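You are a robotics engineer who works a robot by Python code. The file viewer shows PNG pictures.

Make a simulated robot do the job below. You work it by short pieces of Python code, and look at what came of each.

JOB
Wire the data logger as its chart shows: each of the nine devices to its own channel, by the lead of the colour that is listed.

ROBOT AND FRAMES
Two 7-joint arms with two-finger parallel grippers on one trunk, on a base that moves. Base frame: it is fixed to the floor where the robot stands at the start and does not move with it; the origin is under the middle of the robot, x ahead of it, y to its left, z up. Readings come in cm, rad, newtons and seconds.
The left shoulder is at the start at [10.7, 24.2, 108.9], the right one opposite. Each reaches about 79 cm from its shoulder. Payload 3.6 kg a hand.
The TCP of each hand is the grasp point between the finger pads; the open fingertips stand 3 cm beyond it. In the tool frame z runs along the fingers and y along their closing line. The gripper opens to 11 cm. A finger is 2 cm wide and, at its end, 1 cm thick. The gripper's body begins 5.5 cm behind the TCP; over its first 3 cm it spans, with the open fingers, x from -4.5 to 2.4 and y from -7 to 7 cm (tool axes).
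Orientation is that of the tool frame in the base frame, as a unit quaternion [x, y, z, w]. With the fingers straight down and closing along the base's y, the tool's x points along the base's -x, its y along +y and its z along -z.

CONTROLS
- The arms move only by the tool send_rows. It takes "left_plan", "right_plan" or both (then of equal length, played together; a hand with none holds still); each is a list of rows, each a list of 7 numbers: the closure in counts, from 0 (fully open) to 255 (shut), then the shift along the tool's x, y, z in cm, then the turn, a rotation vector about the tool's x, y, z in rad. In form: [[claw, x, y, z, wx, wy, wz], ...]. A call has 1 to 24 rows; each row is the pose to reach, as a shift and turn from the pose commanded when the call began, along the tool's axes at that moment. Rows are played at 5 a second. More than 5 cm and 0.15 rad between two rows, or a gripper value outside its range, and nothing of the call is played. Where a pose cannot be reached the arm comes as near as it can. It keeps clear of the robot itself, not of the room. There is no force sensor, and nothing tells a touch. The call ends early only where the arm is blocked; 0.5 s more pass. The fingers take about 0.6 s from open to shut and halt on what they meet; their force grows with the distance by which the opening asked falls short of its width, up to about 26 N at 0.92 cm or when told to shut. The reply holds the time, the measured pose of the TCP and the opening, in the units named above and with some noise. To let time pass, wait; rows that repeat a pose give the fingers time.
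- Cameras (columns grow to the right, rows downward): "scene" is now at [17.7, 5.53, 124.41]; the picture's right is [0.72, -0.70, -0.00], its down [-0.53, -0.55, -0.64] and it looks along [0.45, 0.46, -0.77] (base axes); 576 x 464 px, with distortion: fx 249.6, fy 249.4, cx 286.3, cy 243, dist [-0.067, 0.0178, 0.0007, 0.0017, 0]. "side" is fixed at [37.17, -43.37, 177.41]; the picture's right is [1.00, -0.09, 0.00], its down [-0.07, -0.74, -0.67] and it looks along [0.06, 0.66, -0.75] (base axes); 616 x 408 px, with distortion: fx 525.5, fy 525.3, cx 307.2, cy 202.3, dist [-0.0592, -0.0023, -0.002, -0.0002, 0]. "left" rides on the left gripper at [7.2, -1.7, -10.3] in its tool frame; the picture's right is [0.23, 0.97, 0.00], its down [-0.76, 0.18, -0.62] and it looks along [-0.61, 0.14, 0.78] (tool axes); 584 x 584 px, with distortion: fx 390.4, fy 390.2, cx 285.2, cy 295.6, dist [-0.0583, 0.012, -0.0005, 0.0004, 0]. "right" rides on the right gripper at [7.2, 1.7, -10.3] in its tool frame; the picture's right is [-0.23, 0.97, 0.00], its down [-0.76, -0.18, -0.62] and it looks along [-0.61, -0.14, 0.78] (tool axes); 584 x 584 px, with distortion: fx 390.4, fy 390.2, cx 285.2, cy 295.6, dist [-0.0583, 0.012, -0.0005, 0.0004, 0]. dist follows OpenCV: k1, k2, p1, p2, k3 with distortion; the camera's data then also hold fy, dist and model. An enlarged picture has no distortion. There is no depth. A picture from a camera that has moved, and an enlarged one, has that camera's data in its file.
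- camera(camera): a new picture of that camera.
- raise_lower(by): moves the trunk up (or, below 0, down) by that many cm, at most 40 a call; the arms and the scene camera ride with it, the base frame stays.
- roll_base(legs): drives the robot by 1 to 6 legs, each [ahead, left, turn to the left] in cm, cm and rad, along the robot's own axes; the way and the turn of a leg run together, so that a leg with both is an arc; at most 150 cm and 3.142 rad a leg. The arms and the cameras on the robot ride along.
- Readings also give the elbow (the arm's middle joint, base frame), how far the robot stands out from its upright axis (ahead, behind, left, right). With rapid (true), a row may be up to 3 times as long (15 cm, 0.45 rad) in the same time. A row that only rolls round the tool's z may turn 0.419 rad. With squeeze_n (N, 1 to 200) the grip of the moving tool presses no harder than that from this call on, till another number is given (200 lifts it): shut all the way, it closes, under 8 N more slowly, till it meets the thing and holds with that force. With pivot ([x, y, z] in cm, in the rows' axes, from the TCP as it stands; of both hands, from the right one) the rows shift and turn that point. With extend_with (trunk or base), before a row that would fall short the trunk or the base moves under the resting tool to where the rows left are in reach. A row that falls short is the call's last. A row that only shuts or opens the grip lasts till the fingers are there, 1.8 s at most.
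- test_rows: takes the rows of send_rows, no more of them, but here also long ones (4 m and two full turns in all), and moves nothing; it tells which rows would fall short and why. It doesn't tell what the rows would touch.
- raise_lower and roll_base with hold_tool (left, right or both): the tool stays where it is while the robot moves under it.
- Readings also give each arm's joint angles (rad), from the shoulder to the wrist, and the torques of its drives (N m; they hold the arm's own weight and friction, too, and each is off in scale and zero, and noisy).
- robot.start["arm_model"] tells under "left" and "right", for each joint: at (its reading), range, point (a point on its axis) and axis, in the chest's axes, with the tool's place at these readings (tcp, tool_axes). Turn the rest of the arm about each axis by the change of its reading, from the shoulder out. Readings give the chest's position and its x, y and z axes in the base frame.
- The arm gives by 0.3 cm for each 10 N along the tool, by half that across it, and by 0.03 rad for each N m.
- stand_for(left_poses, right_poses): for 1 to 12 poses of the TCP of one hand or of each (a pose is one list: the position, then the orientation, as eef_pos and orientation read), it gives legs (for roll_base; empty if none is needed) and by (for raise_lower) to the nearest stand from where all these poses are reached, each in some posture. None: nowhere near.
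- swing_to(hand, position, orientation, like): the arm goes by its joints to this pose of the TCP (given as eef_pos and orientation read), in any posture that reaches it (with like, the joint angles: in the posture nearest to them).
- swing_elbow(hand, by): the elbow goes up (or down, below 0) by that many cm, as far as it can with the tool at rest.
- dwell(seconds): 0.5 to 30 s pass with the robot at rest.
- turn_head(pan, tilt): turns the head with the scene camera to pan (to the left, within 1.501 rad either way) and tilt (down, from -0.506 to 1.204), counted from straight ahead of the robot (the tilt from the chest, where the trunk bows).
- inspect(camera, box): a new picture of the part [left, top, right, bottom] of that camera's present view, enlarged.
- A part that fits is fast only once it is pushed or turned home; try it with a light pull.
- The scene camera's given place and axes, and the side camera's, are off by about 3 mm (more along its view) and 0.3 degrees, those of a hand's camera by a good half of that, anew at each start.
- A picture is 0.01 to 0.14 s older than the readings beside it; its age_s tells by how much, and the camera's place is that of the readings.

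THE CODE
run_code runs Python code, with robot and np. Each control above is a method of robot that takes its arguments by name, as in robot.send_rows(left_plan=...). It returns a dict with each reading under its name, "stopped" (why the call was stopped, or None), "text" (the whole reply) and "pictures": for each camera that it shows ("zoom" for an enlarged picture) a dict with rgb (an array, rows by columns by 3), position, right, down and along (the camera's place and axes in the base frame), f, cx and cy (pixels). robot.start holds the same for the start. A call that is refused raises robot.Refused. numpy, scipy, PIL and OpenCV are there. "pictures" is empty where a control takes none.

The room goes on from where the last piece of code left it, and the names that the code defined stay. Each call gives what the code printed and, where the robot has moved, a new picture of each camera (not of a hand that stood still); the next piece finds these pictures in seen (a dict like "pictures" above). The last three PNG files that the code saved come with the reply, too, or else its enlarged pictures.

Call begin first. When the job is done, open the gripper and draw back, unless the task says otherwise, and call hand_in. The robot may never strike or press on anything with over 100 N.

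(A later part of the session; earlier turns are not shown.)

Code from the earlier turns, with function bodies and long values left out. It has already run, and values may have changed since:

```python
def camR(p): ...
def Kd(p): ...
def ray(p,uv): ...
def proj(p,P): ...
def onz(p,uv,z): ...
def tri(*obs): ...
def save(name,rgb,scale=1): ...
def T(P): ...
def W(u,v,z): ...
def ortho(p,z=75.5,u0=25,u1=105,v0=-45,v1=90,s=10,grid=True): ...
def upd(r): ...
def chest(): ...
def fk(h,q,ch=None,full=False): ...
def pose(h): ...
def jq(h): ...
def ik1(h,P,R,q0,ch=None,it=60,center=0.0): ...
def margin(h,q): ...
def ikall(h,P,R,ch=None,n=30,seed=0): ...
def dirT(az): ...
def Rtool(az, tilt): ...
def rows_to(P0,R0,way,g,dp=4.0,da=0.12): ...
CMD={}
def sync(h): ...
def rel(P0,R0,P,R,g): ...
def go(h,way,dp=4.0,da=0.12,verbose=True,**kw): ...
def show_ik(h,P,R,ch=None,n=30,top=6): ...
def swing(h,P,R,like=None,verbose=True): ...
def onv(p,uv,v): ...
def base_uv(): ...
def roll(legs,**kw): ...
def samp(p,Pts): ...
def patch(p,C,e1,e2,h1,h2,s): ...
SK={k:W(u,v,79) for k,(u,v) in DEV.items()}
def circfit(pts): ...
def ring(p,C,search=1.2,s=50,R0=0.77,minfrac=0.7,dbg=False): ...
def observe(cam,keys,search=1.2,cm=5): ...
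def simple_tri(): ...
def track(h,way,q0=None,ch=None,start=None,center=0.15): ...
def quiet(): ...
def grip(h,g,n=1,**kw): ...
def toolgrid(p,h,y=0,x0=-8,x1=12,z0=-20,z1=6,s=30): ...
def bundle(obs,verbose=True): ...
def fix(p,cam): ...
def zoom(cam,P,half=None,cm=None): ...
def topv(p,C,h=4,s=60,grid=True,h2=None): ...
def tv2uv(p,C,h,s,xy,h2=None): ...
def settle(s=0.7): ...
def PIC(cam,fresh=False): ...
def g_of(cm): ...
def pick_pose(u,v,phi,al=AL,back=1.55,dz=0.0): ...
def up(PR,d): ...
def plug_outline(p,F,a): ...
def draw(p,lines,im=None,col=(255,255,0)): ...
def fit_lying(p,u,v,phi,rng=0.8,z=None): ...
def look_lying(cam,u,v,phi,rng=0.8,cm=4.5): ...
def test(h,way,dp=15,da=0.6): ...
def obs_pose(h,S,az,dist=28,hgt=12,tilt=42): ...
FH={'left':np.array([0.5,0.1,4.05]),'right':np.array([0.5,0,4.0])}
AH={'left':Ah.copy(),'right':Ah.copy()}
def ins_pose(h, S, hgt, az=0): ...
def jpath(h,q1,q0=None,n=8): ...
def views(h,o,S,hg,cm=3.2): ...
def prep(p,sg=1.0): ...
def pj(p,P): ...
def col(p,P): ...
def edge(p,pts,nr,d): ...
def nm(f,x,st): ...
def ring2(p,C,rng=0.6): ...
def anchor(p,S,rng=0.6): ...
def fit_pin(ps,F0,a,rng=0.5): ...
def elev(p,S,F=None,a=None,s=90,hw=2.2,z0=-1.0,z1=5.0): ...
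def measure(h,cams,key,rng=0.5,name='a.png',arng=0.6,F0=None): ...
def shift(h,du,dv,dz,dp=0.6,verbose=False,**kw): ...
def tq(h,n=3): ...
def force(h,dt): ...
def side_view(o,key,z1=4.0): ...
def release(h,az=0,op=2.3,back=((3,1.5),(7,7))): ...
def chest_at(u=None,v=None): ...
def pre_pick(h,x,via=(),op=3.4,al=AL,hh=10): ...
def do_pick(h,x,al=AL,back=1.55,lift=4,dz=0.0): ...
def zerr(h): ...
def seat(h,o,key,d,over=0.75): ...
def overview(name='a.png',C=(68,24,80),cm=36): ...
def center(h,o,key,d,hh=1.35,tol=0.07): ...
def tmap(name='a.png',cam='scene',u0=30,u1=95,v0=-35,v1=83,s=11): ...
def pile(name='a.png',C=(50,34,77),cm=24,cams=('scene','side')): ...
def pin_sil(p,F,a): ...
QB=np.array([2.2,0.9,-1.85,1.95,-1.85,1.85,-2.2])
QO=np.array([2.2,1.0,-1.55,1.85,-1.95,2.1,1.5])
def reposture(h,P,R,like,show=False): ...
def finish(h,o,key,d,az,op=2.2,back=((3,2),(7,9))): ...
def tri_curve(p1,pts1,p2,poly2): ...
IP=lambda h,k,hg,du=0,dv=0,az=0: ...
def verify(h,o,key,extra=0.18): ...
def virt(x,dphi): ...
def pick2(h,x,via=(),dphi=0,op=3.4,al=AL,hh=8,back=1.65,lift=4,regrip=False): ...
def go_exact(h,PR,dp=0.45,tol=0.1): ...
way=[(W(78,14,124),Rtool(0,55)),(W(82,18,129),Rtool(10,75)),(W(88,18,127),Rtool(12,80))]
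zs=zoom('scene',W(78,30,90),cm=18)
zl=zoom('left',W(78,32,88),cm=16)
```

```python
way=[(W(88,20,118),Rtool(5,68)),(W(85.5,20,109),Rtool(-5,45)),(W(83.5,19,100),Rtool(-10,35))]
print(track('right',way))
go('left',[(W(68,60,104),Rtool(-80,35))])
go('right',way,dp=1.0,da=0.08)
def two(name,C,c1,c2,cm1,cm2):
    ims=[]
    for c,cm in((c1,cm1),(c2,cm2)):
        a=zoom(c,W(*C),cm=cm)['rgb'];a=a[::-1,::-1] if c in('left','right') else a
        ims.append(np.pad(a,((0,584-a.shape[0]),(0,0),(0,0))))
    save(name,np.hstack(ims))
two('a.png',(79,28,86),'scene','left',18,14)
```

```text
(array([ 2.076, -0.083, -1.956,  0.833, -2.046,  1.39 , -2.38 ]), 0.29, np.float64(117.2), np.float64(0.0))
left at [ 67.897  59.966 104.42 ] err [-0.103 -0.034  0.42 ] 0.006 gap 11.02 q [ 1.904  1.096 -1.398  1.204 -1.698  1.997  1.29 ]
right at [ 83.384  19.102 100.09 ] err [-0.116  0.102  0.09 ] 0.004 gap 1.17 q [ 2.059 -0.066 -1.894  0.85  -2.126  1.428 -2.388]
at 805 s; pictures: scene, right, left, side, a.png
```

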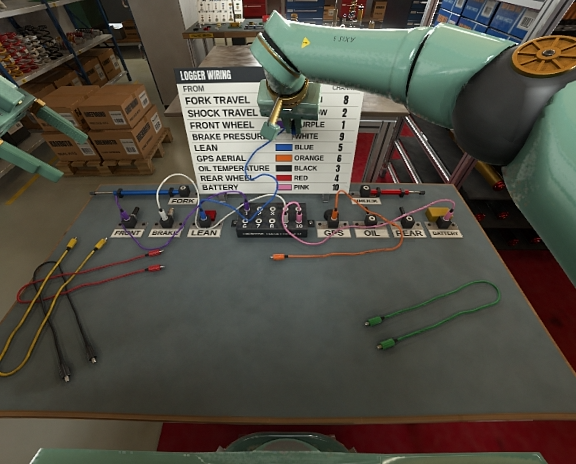

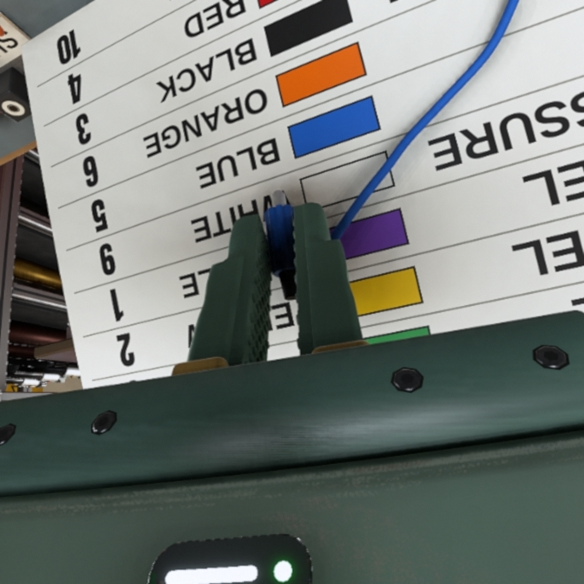

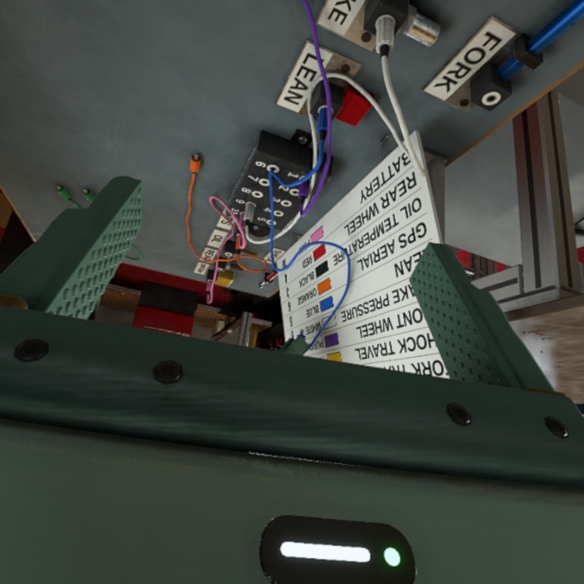

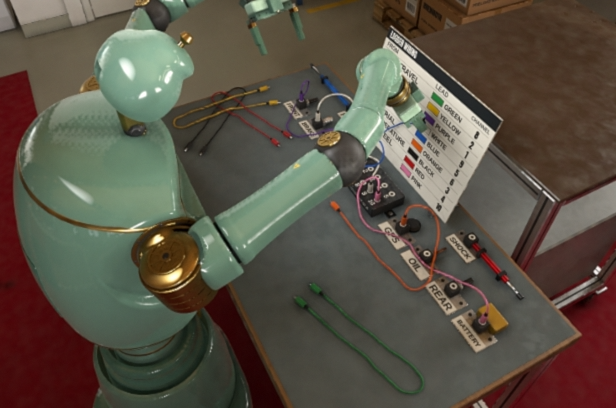

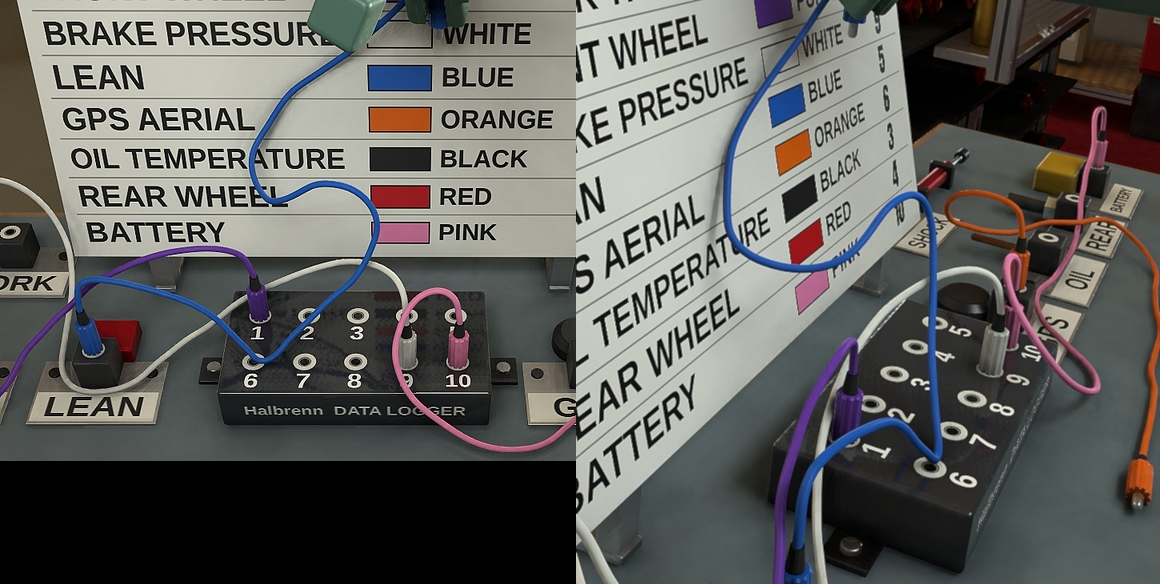

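```python
go('left',[(W(62,66,106),Rtool(-80,15))])
PK=pick_pose(41,42,90,back=1.65)
way=[(W(80,18,112),Rtool(-10,38)),(W(70,22,116),Rtool(-25,20)),(W(54,30,110),Rtool(-70,-25)),(W(44,37,94),Rtool(-88,-52)),up(PK,4)]
print(track('right',way+[PK]))
go('right',way,dp=1.6,da=0.1)
go('right',up(PK,0.1),dp=0.8)
grip('right',g_of(3.0),n=2)
go('right',[up(PK,6),(W(52,26,98),Rtool(-75,-25)),(W(58,-2,103),Rtool(-40,0))],dp=2.5)
tmap()
```

```text
left at [ 62.085  66.058 106.21 ] err [0.085 0.058 0.21 ] 0.008 gap 11.02 q [ 2.162  1.225 -1.573  1.384 -2.089  2.293  1.155]
(array([ 1.064,  0.146, -1.627,  1.936, -2.79 ,  0.867,  0.07 ]), 0.07, np.float64(88.3), np.float64(0.0))
right at [40.939 38.607 82.84 ] err [-0.061  0.14   0.3  ] 0.006 gap 1.17 q [ 1.138  0.131 -1.597  2.012 -2.782  0.956  0.112]
right at [40.864 38.69  78.85 ] err [-0.136  0.224  0.21 ] 0.006 gap 1.17 q [ 1.061  0.143 -1.63   1.934 -2.8    0.866  0.082]
right grip 185 gap 3.06
right at [ 57.92   -1.846 103.05 ] err [-0.08   0.154  0.05 ] 0.008 gap 3.06 q [ 2.283  0.869 -1.763  1.965 -1.869  1.967 -2.012]
at 826 s; pictures: scene, right, left, side, a.png
```

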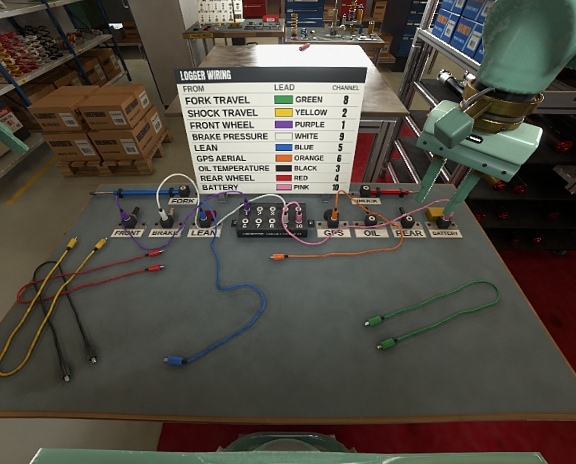

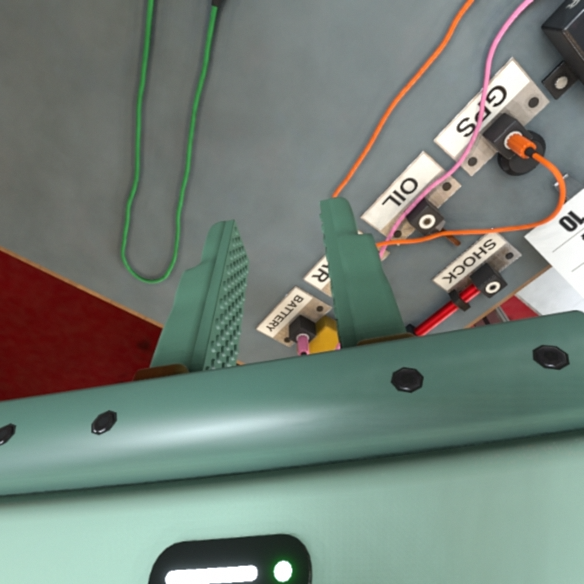

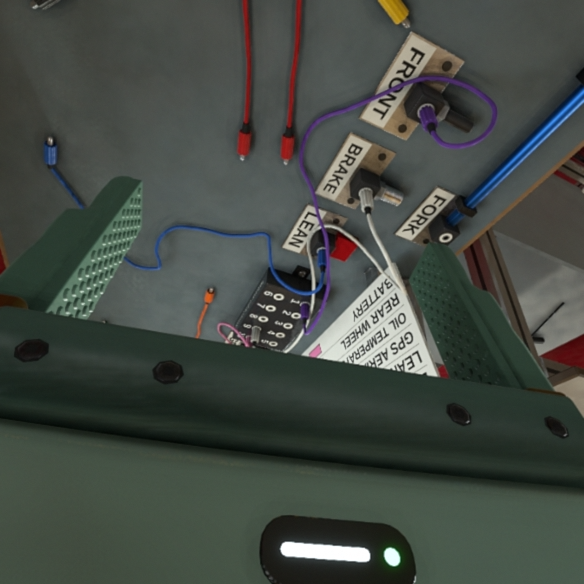

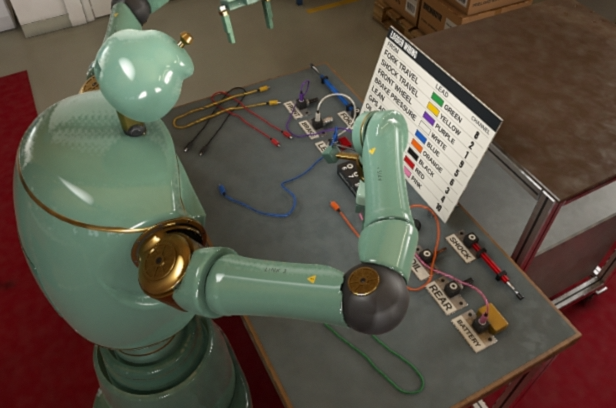

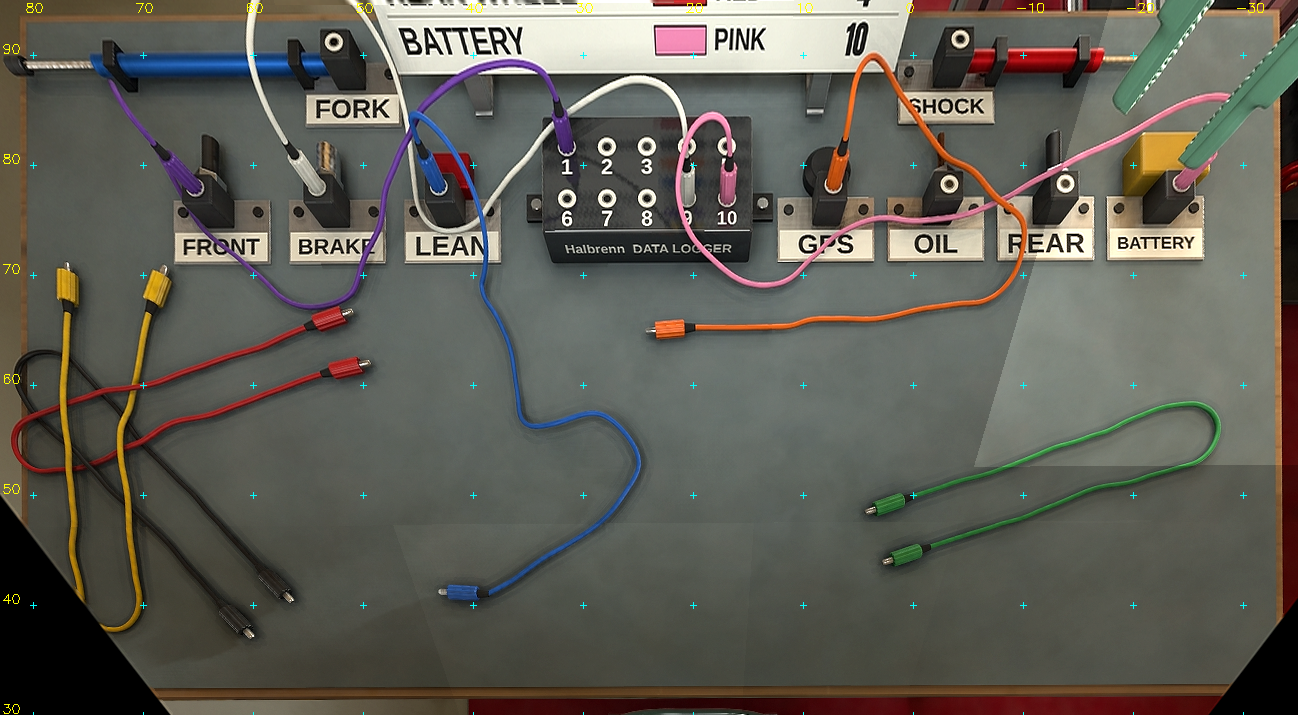

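```python
import inspect as _insp
names=['go','shift','go_exact','swing','reposture','roll','grip','g_of','track','test','show_ik','chest_at','Rtool','up','pose','settle','look_lying','pick_pose','pre_pick','do_pick','pick2','ins_pose','IP','obs_pose','measure','finish','center','seat','verify','release','tmap','overview','pile','two','zoom','tri','tri_curve','save','quiet','PIC']
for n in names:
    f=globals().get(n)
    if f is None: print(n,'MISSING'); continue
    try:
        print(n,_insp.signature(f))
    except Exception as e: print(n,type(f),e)
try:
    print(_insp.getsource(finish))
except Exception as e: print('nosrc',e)
print(QB,QO)
tmap()
```

```text
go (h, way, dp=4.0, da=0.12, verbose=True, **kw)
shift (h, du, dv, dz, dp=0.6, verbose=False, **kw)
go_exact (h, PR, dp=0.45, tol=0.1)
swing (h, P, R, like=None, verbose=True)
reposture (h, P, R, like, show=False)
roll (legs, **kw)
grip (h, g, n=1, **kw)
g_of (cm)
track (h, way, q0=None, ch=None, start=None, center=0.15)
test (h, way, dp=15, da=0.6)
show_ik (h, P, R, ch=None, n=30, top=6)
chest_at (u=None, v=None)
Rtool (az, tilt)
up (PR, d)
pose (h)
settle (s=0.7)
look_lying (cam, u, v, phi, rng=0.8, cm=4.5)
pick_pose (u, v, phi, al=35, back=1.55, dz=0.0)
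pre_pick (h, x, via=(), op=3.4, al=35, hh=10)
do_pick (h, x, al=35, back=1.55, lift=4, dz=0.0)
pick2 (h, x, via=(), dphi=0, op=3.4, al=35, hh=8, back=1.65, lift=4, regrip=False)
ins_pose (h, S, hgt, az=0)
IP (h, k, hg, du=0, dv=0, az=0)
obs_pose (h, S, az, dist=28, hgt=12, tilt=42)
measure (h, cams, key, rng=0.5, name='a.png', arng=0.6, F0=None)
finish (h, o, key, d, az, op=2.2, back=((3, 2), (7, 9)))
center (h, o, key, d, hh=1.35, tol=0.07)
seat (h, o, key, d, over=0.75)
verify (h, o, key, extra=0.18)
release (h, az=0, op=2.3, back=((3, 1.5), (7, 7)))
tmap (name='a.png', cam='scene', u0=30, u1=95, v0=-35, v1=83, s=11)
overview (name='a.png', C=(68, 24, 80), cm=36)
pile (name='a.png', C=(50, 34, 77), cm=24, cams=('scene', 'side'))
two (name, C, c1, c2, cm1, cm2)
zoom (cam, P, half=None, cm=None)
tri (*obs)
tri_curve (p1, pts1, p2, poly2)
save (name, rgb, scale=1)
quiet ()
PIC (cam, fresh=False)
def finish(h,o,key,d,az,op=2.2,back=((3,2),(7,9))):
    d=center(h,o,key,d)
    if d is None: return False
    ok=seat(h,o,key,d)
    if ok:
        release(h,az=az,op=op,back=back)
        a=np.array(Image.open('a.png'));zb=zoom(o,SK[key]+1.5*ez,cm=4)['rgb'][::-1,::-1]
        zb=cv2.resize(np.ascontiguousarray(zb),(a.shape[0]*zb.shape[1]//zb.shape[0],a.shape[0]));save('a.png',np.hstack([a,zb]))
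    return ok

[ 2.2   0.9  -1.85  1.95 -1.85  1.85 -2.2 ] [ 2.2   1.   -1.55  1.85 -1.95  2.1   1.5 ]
at 826 s; pictures: a.png
```

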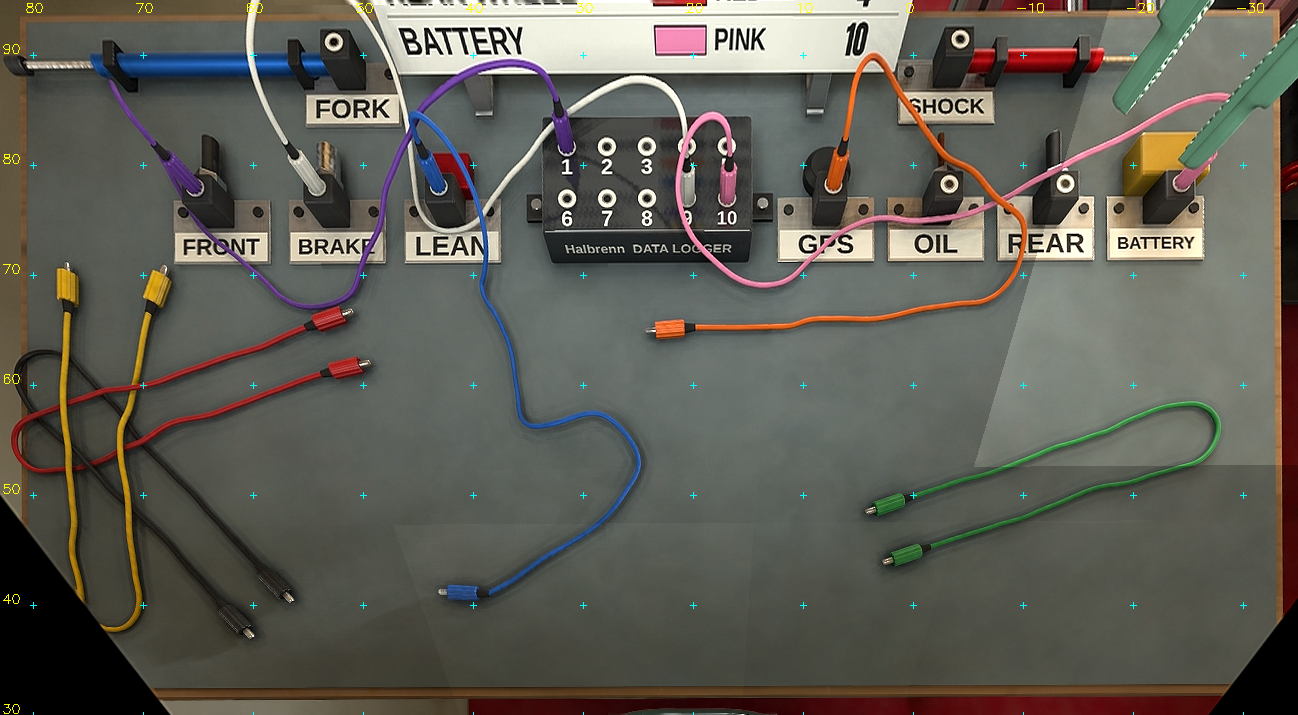

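```python
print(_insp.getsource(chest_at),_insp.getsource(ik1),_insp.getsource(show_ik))
print(AH,FH)
for bv in (-3,2,8):
    ch=chest_at(v=bv)
    for k in ('REAR','OIL','SHOCK'):
        for az in (0,-20):
            P,R=ins_pose('left',SK[k],0,az);q,e=ik1('left',P,R,QB,ch,center=0.2)
            print(bv,k,az,q.round(2),round(e,2),round(margin('left',q),2))
        P,R=obs_pose('right',SK[k],65,30,17,40);q,e=ik1('right',P,R,QO,ch,center=0.2);print('   obs',T(P).round(0),q.round(2),round(e,2),round(margin('right',q),2))
grip('right',0)
reposture('right',W(58,-16,104),Rtool(80,12),QO)
reposture('left',W(58,46,103),Rtool(40,0),QB)
```

```text
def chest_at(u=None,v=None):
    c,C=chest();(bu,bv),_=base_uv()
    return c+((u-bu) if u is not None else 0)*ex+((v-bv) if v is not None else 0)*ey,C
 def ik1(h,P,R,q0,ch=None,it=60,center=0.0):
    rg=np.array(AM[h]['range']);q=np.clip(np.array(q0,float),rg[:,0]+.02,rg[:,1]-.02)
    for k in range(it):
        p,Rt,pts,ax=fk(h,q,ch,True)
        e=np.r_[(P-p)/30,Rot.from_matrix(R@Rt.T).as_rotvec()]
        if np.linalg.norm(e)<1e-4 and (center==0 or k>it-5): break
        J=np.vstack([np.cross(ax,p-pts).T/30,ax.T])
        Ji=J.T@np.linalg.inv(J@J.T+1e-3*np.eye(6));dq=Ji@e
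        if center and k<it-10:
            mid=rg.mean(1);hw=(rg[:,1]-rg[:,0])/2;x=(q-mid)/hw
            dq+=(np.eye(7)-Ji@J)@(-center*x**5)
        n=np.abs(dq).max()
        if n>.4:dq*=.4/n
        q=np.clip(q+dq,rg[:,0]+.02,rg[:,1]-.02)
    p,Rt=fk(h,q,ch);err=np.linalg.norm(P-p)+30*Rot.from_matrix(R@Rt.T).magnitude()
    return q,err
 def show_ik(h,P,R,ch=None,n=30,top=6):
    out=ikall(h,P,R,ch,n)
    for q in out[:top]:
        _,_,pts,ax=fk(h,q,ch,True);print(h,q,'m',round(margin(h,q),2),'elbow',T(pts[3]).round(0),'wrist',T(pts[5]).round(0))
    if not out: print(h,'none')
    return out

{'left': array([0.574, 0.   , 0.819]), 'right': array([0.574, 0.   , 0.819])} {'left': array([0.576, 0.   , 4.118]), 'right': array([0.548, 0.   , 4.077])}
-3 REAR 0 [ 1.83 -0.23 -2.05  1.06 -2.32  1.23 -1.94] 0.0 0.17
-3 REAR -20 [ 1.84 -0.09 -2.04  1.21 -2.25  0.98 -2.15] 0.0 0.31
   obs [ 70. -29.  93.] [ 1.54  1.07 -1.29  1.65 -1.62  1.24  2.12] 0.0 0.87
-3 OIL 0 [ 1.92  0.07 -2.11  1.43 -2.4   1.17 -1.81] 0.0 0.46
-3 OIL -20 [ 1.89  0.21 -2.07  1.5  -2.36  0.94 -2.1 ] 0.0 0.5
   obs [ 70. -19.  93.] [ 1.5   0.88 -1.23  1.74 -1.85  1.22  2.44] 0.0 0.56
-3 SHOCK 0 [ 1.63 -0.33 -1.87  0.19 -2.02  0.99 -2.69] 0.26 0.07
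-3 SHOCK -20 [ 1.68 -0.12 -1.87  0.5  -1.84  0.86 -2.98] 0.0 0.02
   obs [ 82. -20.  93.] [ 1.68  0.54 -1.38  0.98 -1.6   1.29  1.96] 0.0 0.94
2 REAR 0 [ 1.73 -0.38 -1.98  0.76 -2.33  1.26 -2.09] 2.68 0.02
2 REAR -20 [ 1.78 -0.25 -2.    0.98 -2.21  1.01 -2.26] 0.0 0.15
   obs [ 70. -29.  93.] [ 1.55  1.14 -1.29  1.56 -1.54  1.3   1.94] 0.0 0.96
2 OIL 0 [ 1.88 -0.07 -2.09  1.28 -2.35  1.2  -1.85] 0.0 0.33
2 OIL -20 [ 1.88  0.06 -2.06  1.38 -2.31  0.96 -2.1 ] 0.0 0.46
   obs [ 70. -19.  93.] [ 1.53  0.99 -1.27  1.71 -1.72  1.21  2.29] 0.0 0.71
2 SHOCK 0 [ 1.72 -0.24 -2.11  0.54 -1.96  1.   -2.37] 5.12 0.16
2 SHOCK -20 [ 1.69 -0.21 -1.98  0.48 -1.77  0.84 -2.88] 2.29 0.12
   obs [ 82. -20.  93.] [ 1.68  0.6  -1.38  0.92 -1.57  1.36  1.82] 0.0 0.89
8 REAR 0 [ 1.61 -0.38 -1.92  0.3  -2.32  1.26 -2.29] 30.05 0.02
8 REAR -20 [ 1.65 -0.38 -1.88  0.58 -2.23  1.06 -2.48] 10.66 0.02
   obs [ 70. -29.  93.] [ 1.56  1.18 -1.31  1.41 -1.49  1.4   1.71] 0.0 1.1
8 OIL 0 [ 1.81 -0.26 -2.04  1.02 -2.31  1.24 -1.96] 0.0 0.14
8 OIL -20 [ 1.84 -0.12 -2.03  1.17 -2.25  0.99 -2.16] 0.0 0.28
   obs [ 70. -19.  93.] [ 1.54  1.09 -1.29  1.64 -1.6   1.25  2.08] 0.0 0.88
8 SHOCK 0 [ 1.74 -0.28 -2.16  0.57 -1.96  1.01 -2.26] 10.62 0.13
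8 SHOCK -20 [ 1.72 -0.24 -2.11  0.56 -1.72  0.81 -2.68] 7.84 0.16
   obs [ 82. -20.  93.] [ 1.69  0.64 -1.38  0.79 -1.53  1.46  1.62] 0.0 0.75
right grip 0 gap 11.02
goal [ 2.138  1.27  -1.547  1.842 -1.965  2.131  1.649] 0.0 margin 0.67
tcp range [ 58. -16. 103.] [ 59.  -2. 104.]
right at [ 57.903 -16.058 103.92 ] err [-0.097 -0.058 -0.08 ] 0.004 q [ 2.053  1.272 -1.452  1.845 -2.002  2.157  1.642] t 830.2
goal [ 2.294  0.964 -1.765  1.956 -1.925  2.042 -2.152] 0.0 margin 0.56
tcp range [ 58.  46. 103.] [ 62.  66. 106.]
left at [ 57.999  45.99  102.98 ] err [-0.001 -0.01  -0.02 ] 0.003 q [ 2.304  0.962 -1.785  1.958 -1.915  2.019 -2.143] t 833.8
at 834 s; pictures: scene, right, left, side
```

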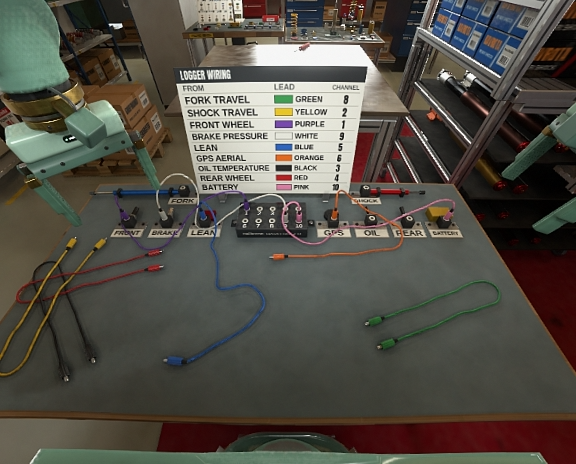

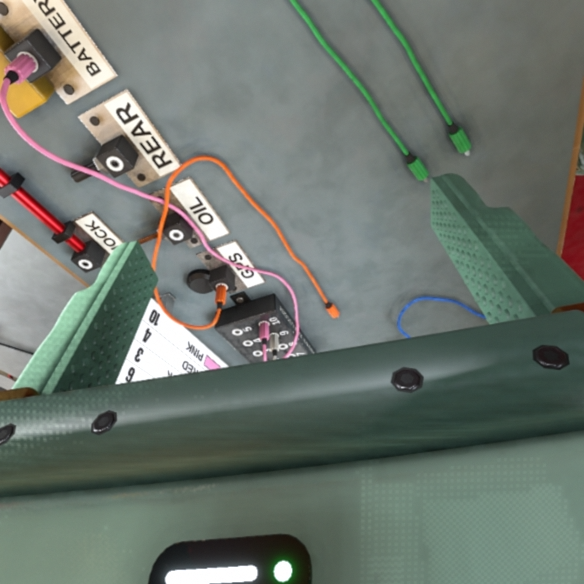

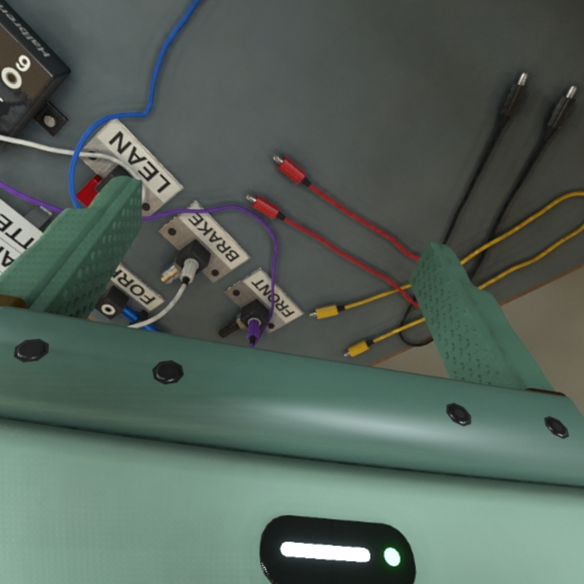

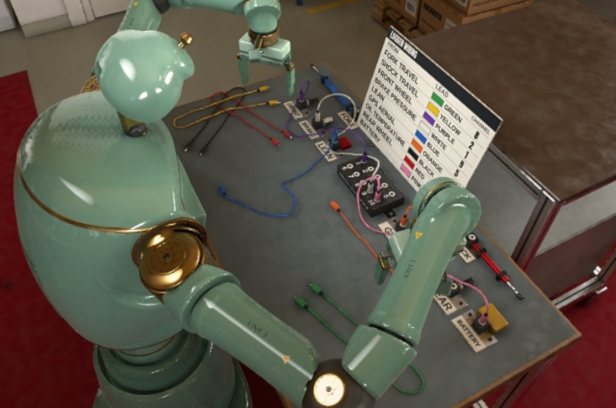

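```python
reposture('right',W(58,-8,103),Rtool(-40,0),QB)
go('left',(W(58,56,104),Rtool(50,-10)))
x,im=look_lying('scene',65,23.3,92,1.2)
PRo=pick2('right',x,via=[(W(60,8,98),Rtool(-75,-35))],hh=8)
```

```text
goal [ 2.303  1.018 -1.773  1.955 -1.951  2.069 -2.211] 0.0 margin 0.56
tcp range [ 58. -16. 103.] [ 58.  -8. 104.]
right at [ 57.958  -8.084 103.03 ] err [-0.042 -0.084  0.03 ] 0.006 q [ 2.285  1.021 -1.775  1.95  -1.953  2.056 -2.211] t 837.9
left at [ 57.881  56.117 103.91 ] err [-0.119  0.117 -0.09 ] 0.008 gap 11.02 q [ 2.346  1.161 -1.859  1.745 -1.913  2.183 -2.433]
scene plug [64.7  23.42 94.63]
track (array([ 1.245,  0.482, -1.353,  1.392, -1.446,  0.978, -1.421]), 0.6, np.float64(94.8), np.float64(0.0))
right grip 175 gap 3.48
right at [64.988 19.874 80.9  ] err [ 0.    -0.019 -0.14 ] 0.005 gap 3.48 q [ 1.278  0.501 -1.347  1.438 -1.459  0.997 -1.372]
right plug [64.74 23.44 95.02]
right plug [64.64 23.42 95.2 ]
right at [65.069 20.079 78.64 ] err [0.104 0.174 0.1  ] 0.004 gap 3.48 q [ 1.241  0.471 -1.351  1.372 -1.447  0.995 -1.445]
right grip 255 gap 1.18
right at [64.984 19.973 82.35 ] err [ 0.019  0.068 -0.19 ] 0.005 gap 1.18 q [ 1.302  0.508 -1.346  1.461 -1.464  1.014 -1.349]
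at 850 s; pictures: scene, right, left, side, a.png
```

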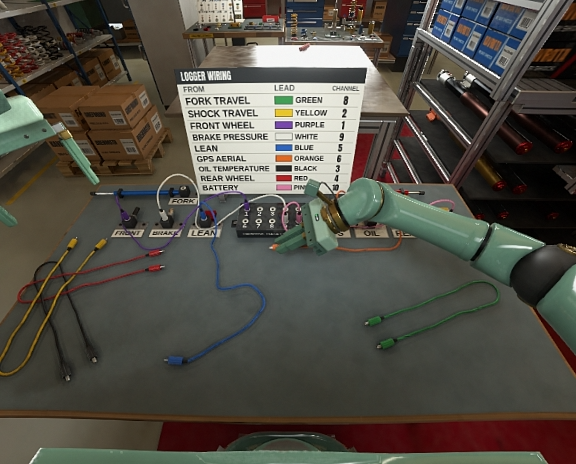

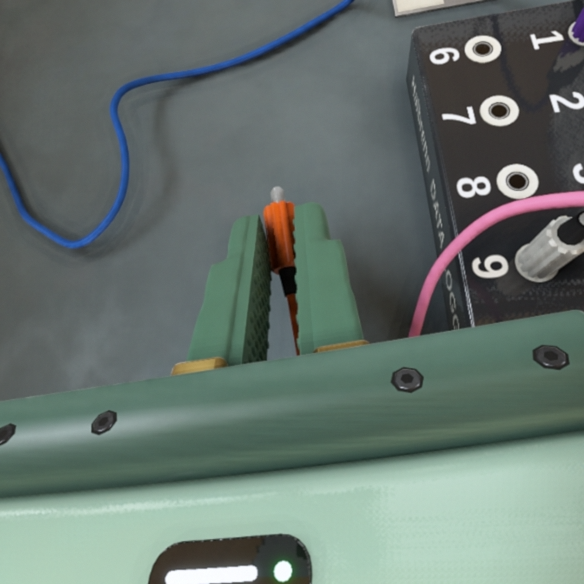

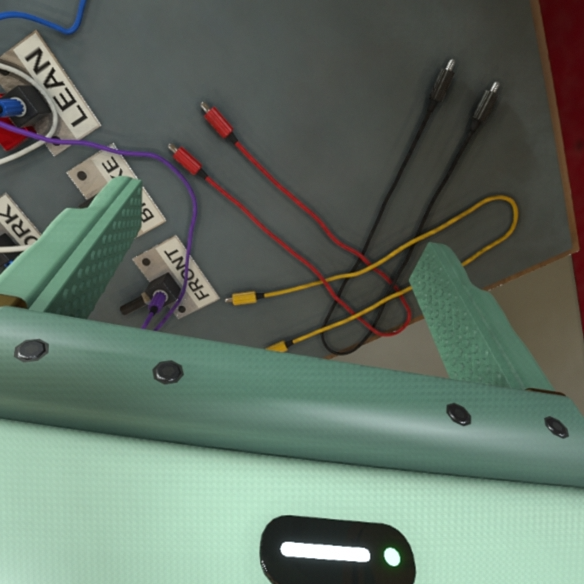

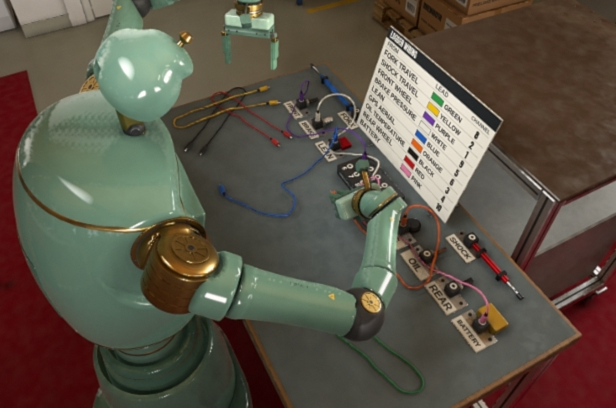

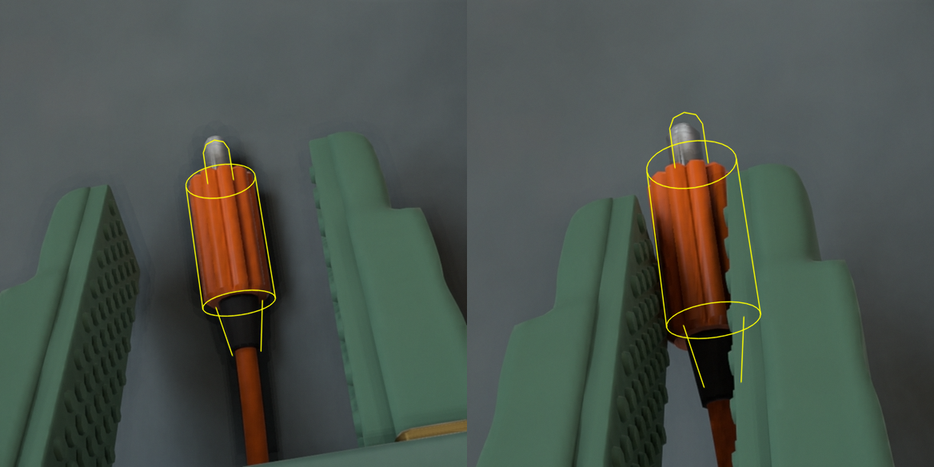

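```python
R=CMD['right'][1]
way=[(W(62,18,98),R),(W(50,22,110),R),(W(44,26,112),R)]
print(track('right',way))
go('right',way,dp=2.5)
settle()
two('a.png',(70,2,84),'side','scene',22,24)
```

```text
(array([ 1.945,  0.51 , -1.201,  2.261, -1.638,  1.023, -0.066]), 0.25, np.float64(98.0), np.float64(0.0))
right at [ 43.982  26.081 111.92 ] err [-0.018  0.081 -0.08 ] 0.003 gap 1.18 q [ 1.901  0.497 -1.169  2.274 -1.688  1.058 -0.056]
at 854 s; pictures: scene, right, side, a.png
```

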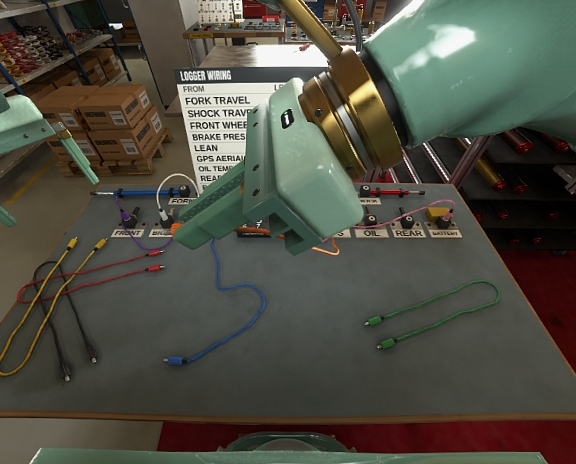

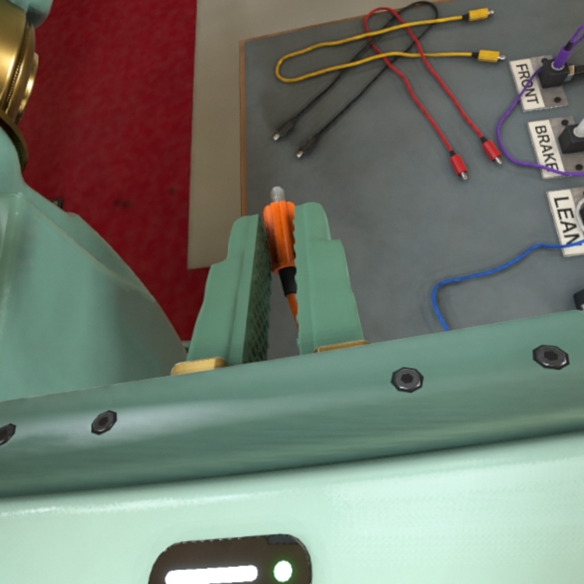

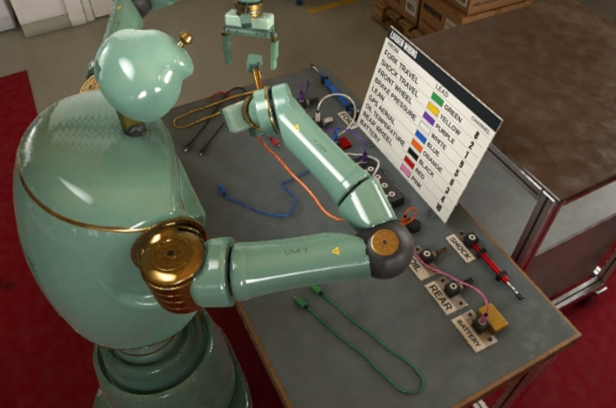

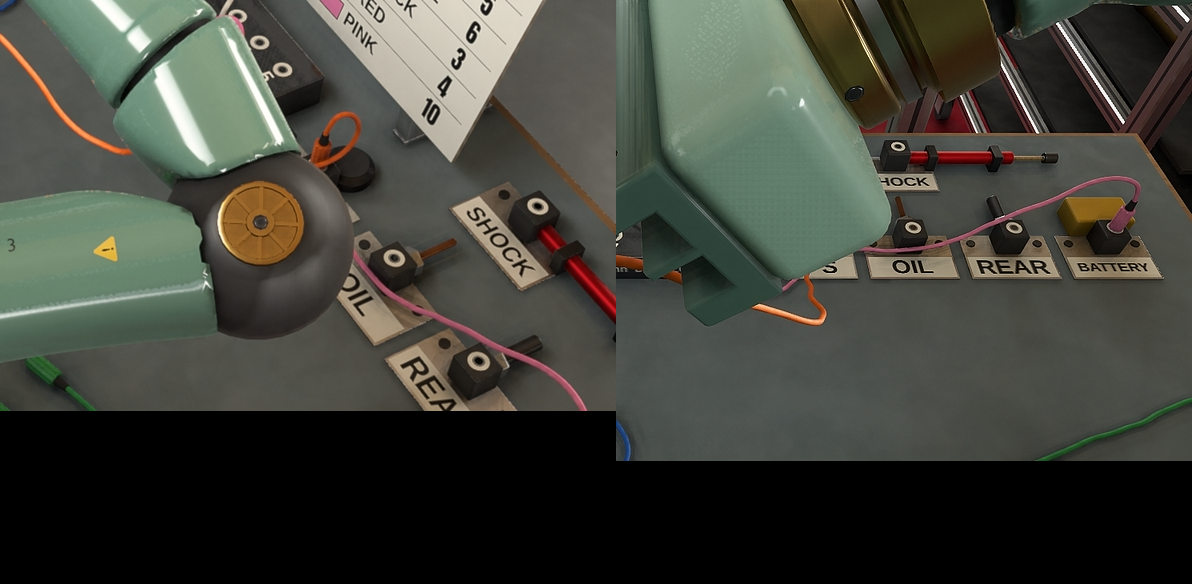

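```python
PR=pick_pose(40,21,95,back=1.65)
way=[up(PR,16),up(PR,3),up(PR,0.25)]
t=track('right',way);print(t)
if t[3]<0.3:
    go('right',way[:2],dp=2.5);go('right',way[2],dp=0.7)
    grip('right',g_of(3.4),n=2)
    go('right',[up(PR,6),(W(52,2,100),Rtool(-70,-30)),(W(58,-10,103),Rtool(-40,0))],dp=3)
    tmap()
```

```text
(array([ 0.957,  0.878, -1.496,  2.335, -2.248,  0.687, -0.538]), 0.02, np.float64(93.2), np.float64(9.21))
at 854 s; pictures: none, as the robot has not moved
```

```python
for u,v,phi in [(42,21,95),(44,21,95),(46,20,90),(44,22,110),(42,24,110),(44,20,125),(46,18,120),(40,28,105)]:
    PR=pick_pose(u,v,phi,back=1.65)
    print(u,v,phi,track('right',[up(PR,16),up(PR,3),up(PR,0.25)]))
```

```text
42 21 95 (array([ 1.028,  0.867, -1.522,  2.281, -2.138,  0.657, -0.588]), 0.02, np.float64(94.0), np.float64(3.94))
44 21 95 (array([ 1.083,  0.852, -1.535,  2.224, -2.025,  0.641, -0.658]), 0.04, np.float64(94.7), np.float64(0.0))
46 20 90 (array([ 1.062,  0.884, -1.503,  2.221, -2.076,  0.614, -0.572]), 0.04, np.float64(94.9), np.float64(0.0))
44 22 110 (array([ 1.151,  0.741, -1.509,  2.053, -1.66 ,  0.854, -1.185]), 0.18, np.float64(94.6), np.float64(0.0))
42 24 110 (array([ 1.165,  0.695, -1.566,  2.096, -1.757,  0.791, -1.035]), 0.15, np.float64(94.2), np.float64(0.0))
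44 20 125 (array([ 1.189,  0.682, -1.472,  1.895, -1.52 ,  1.172, -1.619]), 0.23, np.float64(94.8), np.float64(0.0))
46 18 120 (array([ 1.167,  0.754, -1.433,  1.895, -1.498,  1.15 , -1.619]), 0.22, np.float64(95.2), np.float64(0.0))
40 28 105 (array([ 1.17 ,  0.594, -1.646,  2.153, -2.09 ,  0.69 , -0.595]), 0.11, np.float64(93.1), np.float64(0.0))
at 854 s; pictures: none, as the robot has not moved
```

```python
PR=pick_pose(42,21,118,back=1.65)
way=[up(PR,16),up(PR,3),up(PR,0.25)]
t=track('right',way);print(t)
if t[3]<0.3:
    go('right',way[:2],dp=2.5);go('right',way[2],dp=0.7)
    grip('right',g_of(3.4),n=2)
    go('right',[up(PR,6),(W(52,2,100),Rtool(-60,-30)),(W(58,-12,103),Rtool(-40,0))],dp=3)
    grip('right',0)
    reposture('right',W(58,-18,104),Rtool(80,12),QO)
    tmap()
```

```text
(array([ 1.15 ,  0.734, -1.499,  2.038, -1.606,  0.983, -1.37 ]), 0.19, np.float64(94.5), np.float64(0.0))
right at [43.49  17.817 81.59 ] err [-0.169 -0.063  0.05 ] 0.003 gap 1.18 q [ 1.237  0.754 -1.534  2.098 -1.569  0.96  -1.306]
right at [43.475 17.833 78.68 ] err [-0.184 -0.046 -0.11 ] 0.003 gap 1.18 q [ 1.187  0.735 -1.555  2.035 -1.571  0.937 -1.37 ]
right grip 175 gap 3.48
right at [ 58.044 -11.987 102.93 ] err [ 0.044  0.013 -0.07 ] 0.005 gap 3.48 q [ 2.224  1.117 -1.688  1.925 -2.066  2.168 -2.374]
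right grip 0 gap 10.96
goal [ 2.147  1.296 -1.556  1.799 -1.993  2.165  1.562] 0.0 margin 0.7
tcp range [ 58. -18. 103.] [ 58. -12. 104.]
right at [ 58.042 -18.079 104.08 ] err [ 0.042 -0.079  0.08 ] 0.003 q [ 1.983  1.299 -1.393  1.805 -2.042  2.189  1.555] t 868.7
at 869 s; pictures: scene, right, side, a.png
```

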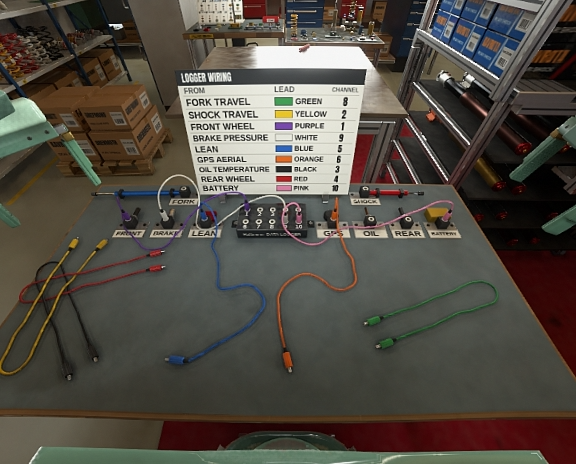

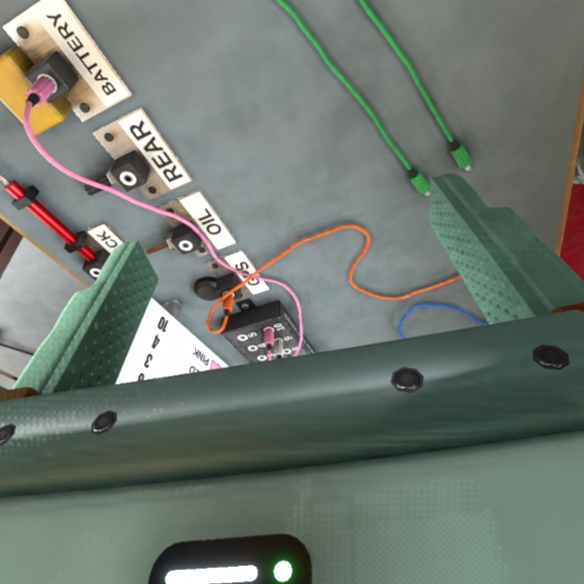

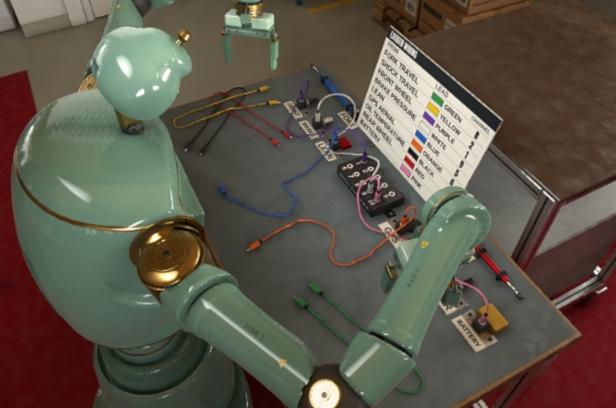

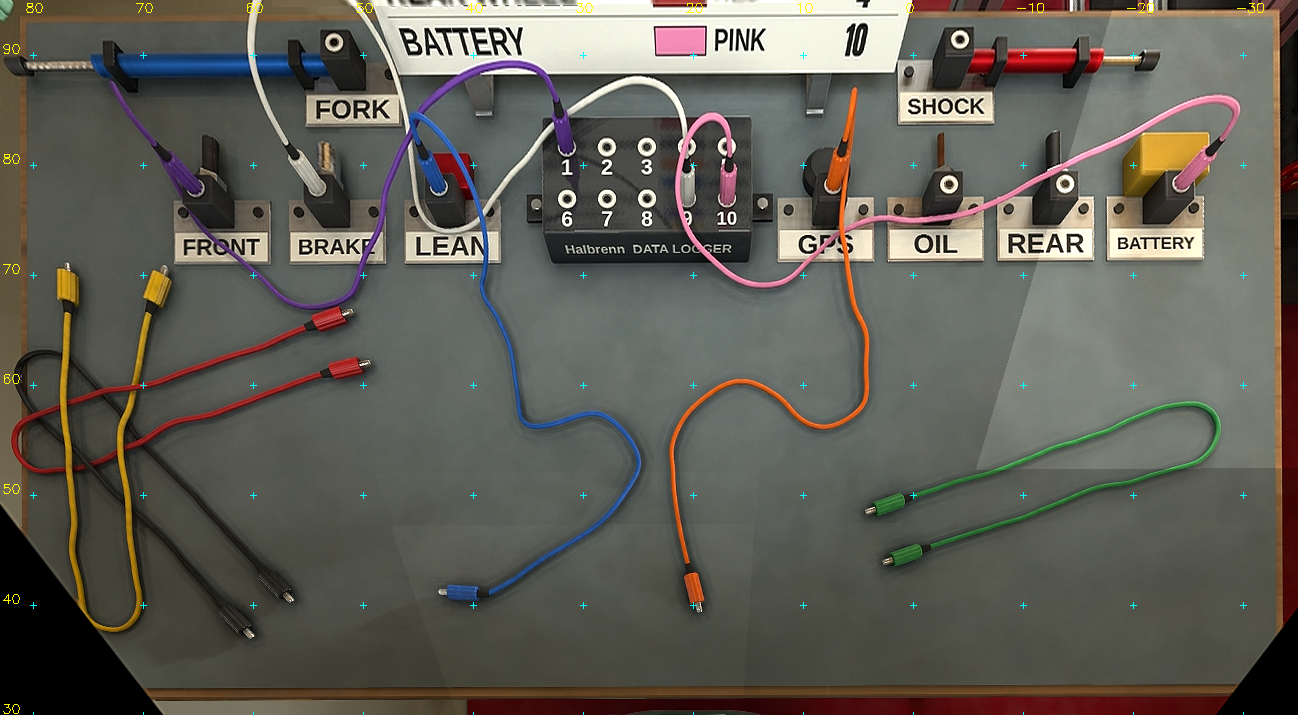

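```python
x,im=look_lying('scene',61.9,50.3,-72,1.2)
PR=pick2('left',x,via=[(W(60,58,98),Rtool(85,-35))],hh=8)
print('z err at grasp ok?')
```

```text
scene plug [ 61.6   49.93 -76.01]
track (array([ 1.05 ,  1.235, -1.267,  1.503, -0.972,  1.076, -1.959]), 0.66, np.float64(101.9), np.float64(0.0))
left grip 175 gap 3.46
left at [60.845 53.381 80.97 ] err [ 0.096  0.021 -0.07 ] 0.005 gap 3.46 q [ 1.464  1.274 -1.754  1.545 -0.757  1.009 -2.03 ]
left plug [ 61.58  50.19 -76.77]
left plug [ 61.57  50.18 -75.68]
left at [60.853 53.701 78.57 ] err [0.155 0.095 0.03 ] 0.004 gap 3.46 q [ 1.4    1.239 -1.745  1.487 -0.717  0.997 -2.094]
left grip 255 gap 1.18
left at [60.775 53.667 82.45 ] err [ 0.077  0.061 -0.09 ] 0.003 gap 1.18 q [ 1.48   1.302 -1.728  1.574 -0.798  1.025 -1.977]
z err at grasp ok?
at 879 s; pictures: scene, left, side, a.png
```

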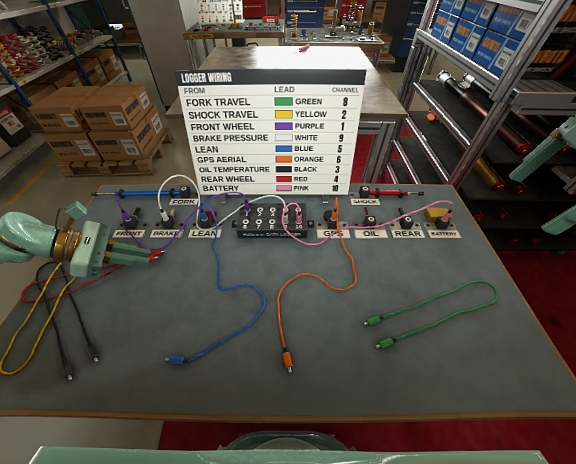

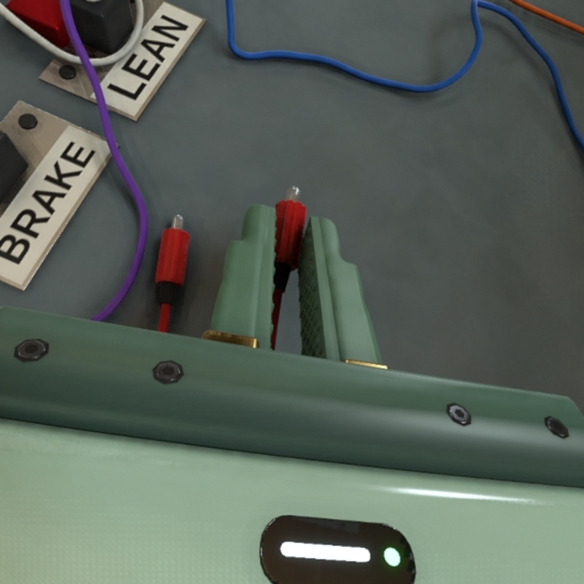

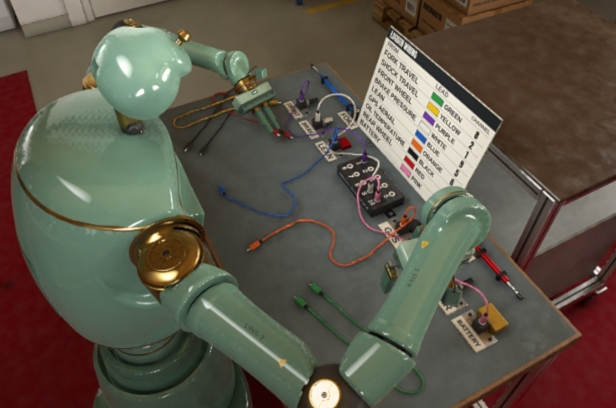

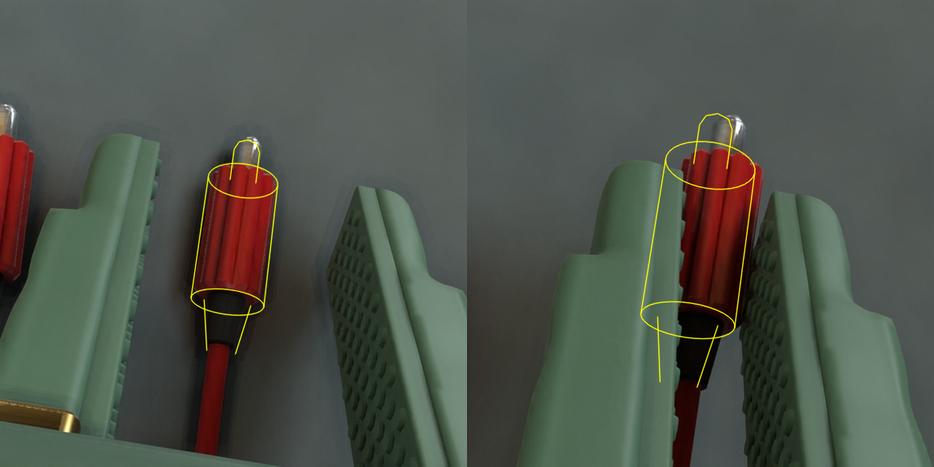

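```python
go('right',(W(58,-30,106),Rtool(80,12)))
R=CMD['left'][1]
way=[(W(58,44,82.5),R),(W(55,22,83),R)]
print(track('left',way))
go('left',way,dp=1.5)
tmap()
```

```text
right at [ 58.207 -30.106 106.14 ] err [ 0.207 -0.106  0.14 ] 0.003 gap 10.96 q [ 2.115  1.353 -1.492  1.45  -2.262  2.428  0.997]
(array([ 1.224,  0.783, -1.477,  2.11 , -2.246,  0.635, -0.163]), 0.4, np.float64(97.1), np.float64(0.0))
left at [55.099 22.027 82.91 ] err [ 0.099  0.027 -0.09 ] 0.003 gap 1.18 q [ 2.032  0.471 -2.485  2.096 -0.735 -0.347 -0.717]
at 886 s; pictures: scene, right, left, side, a.png
```

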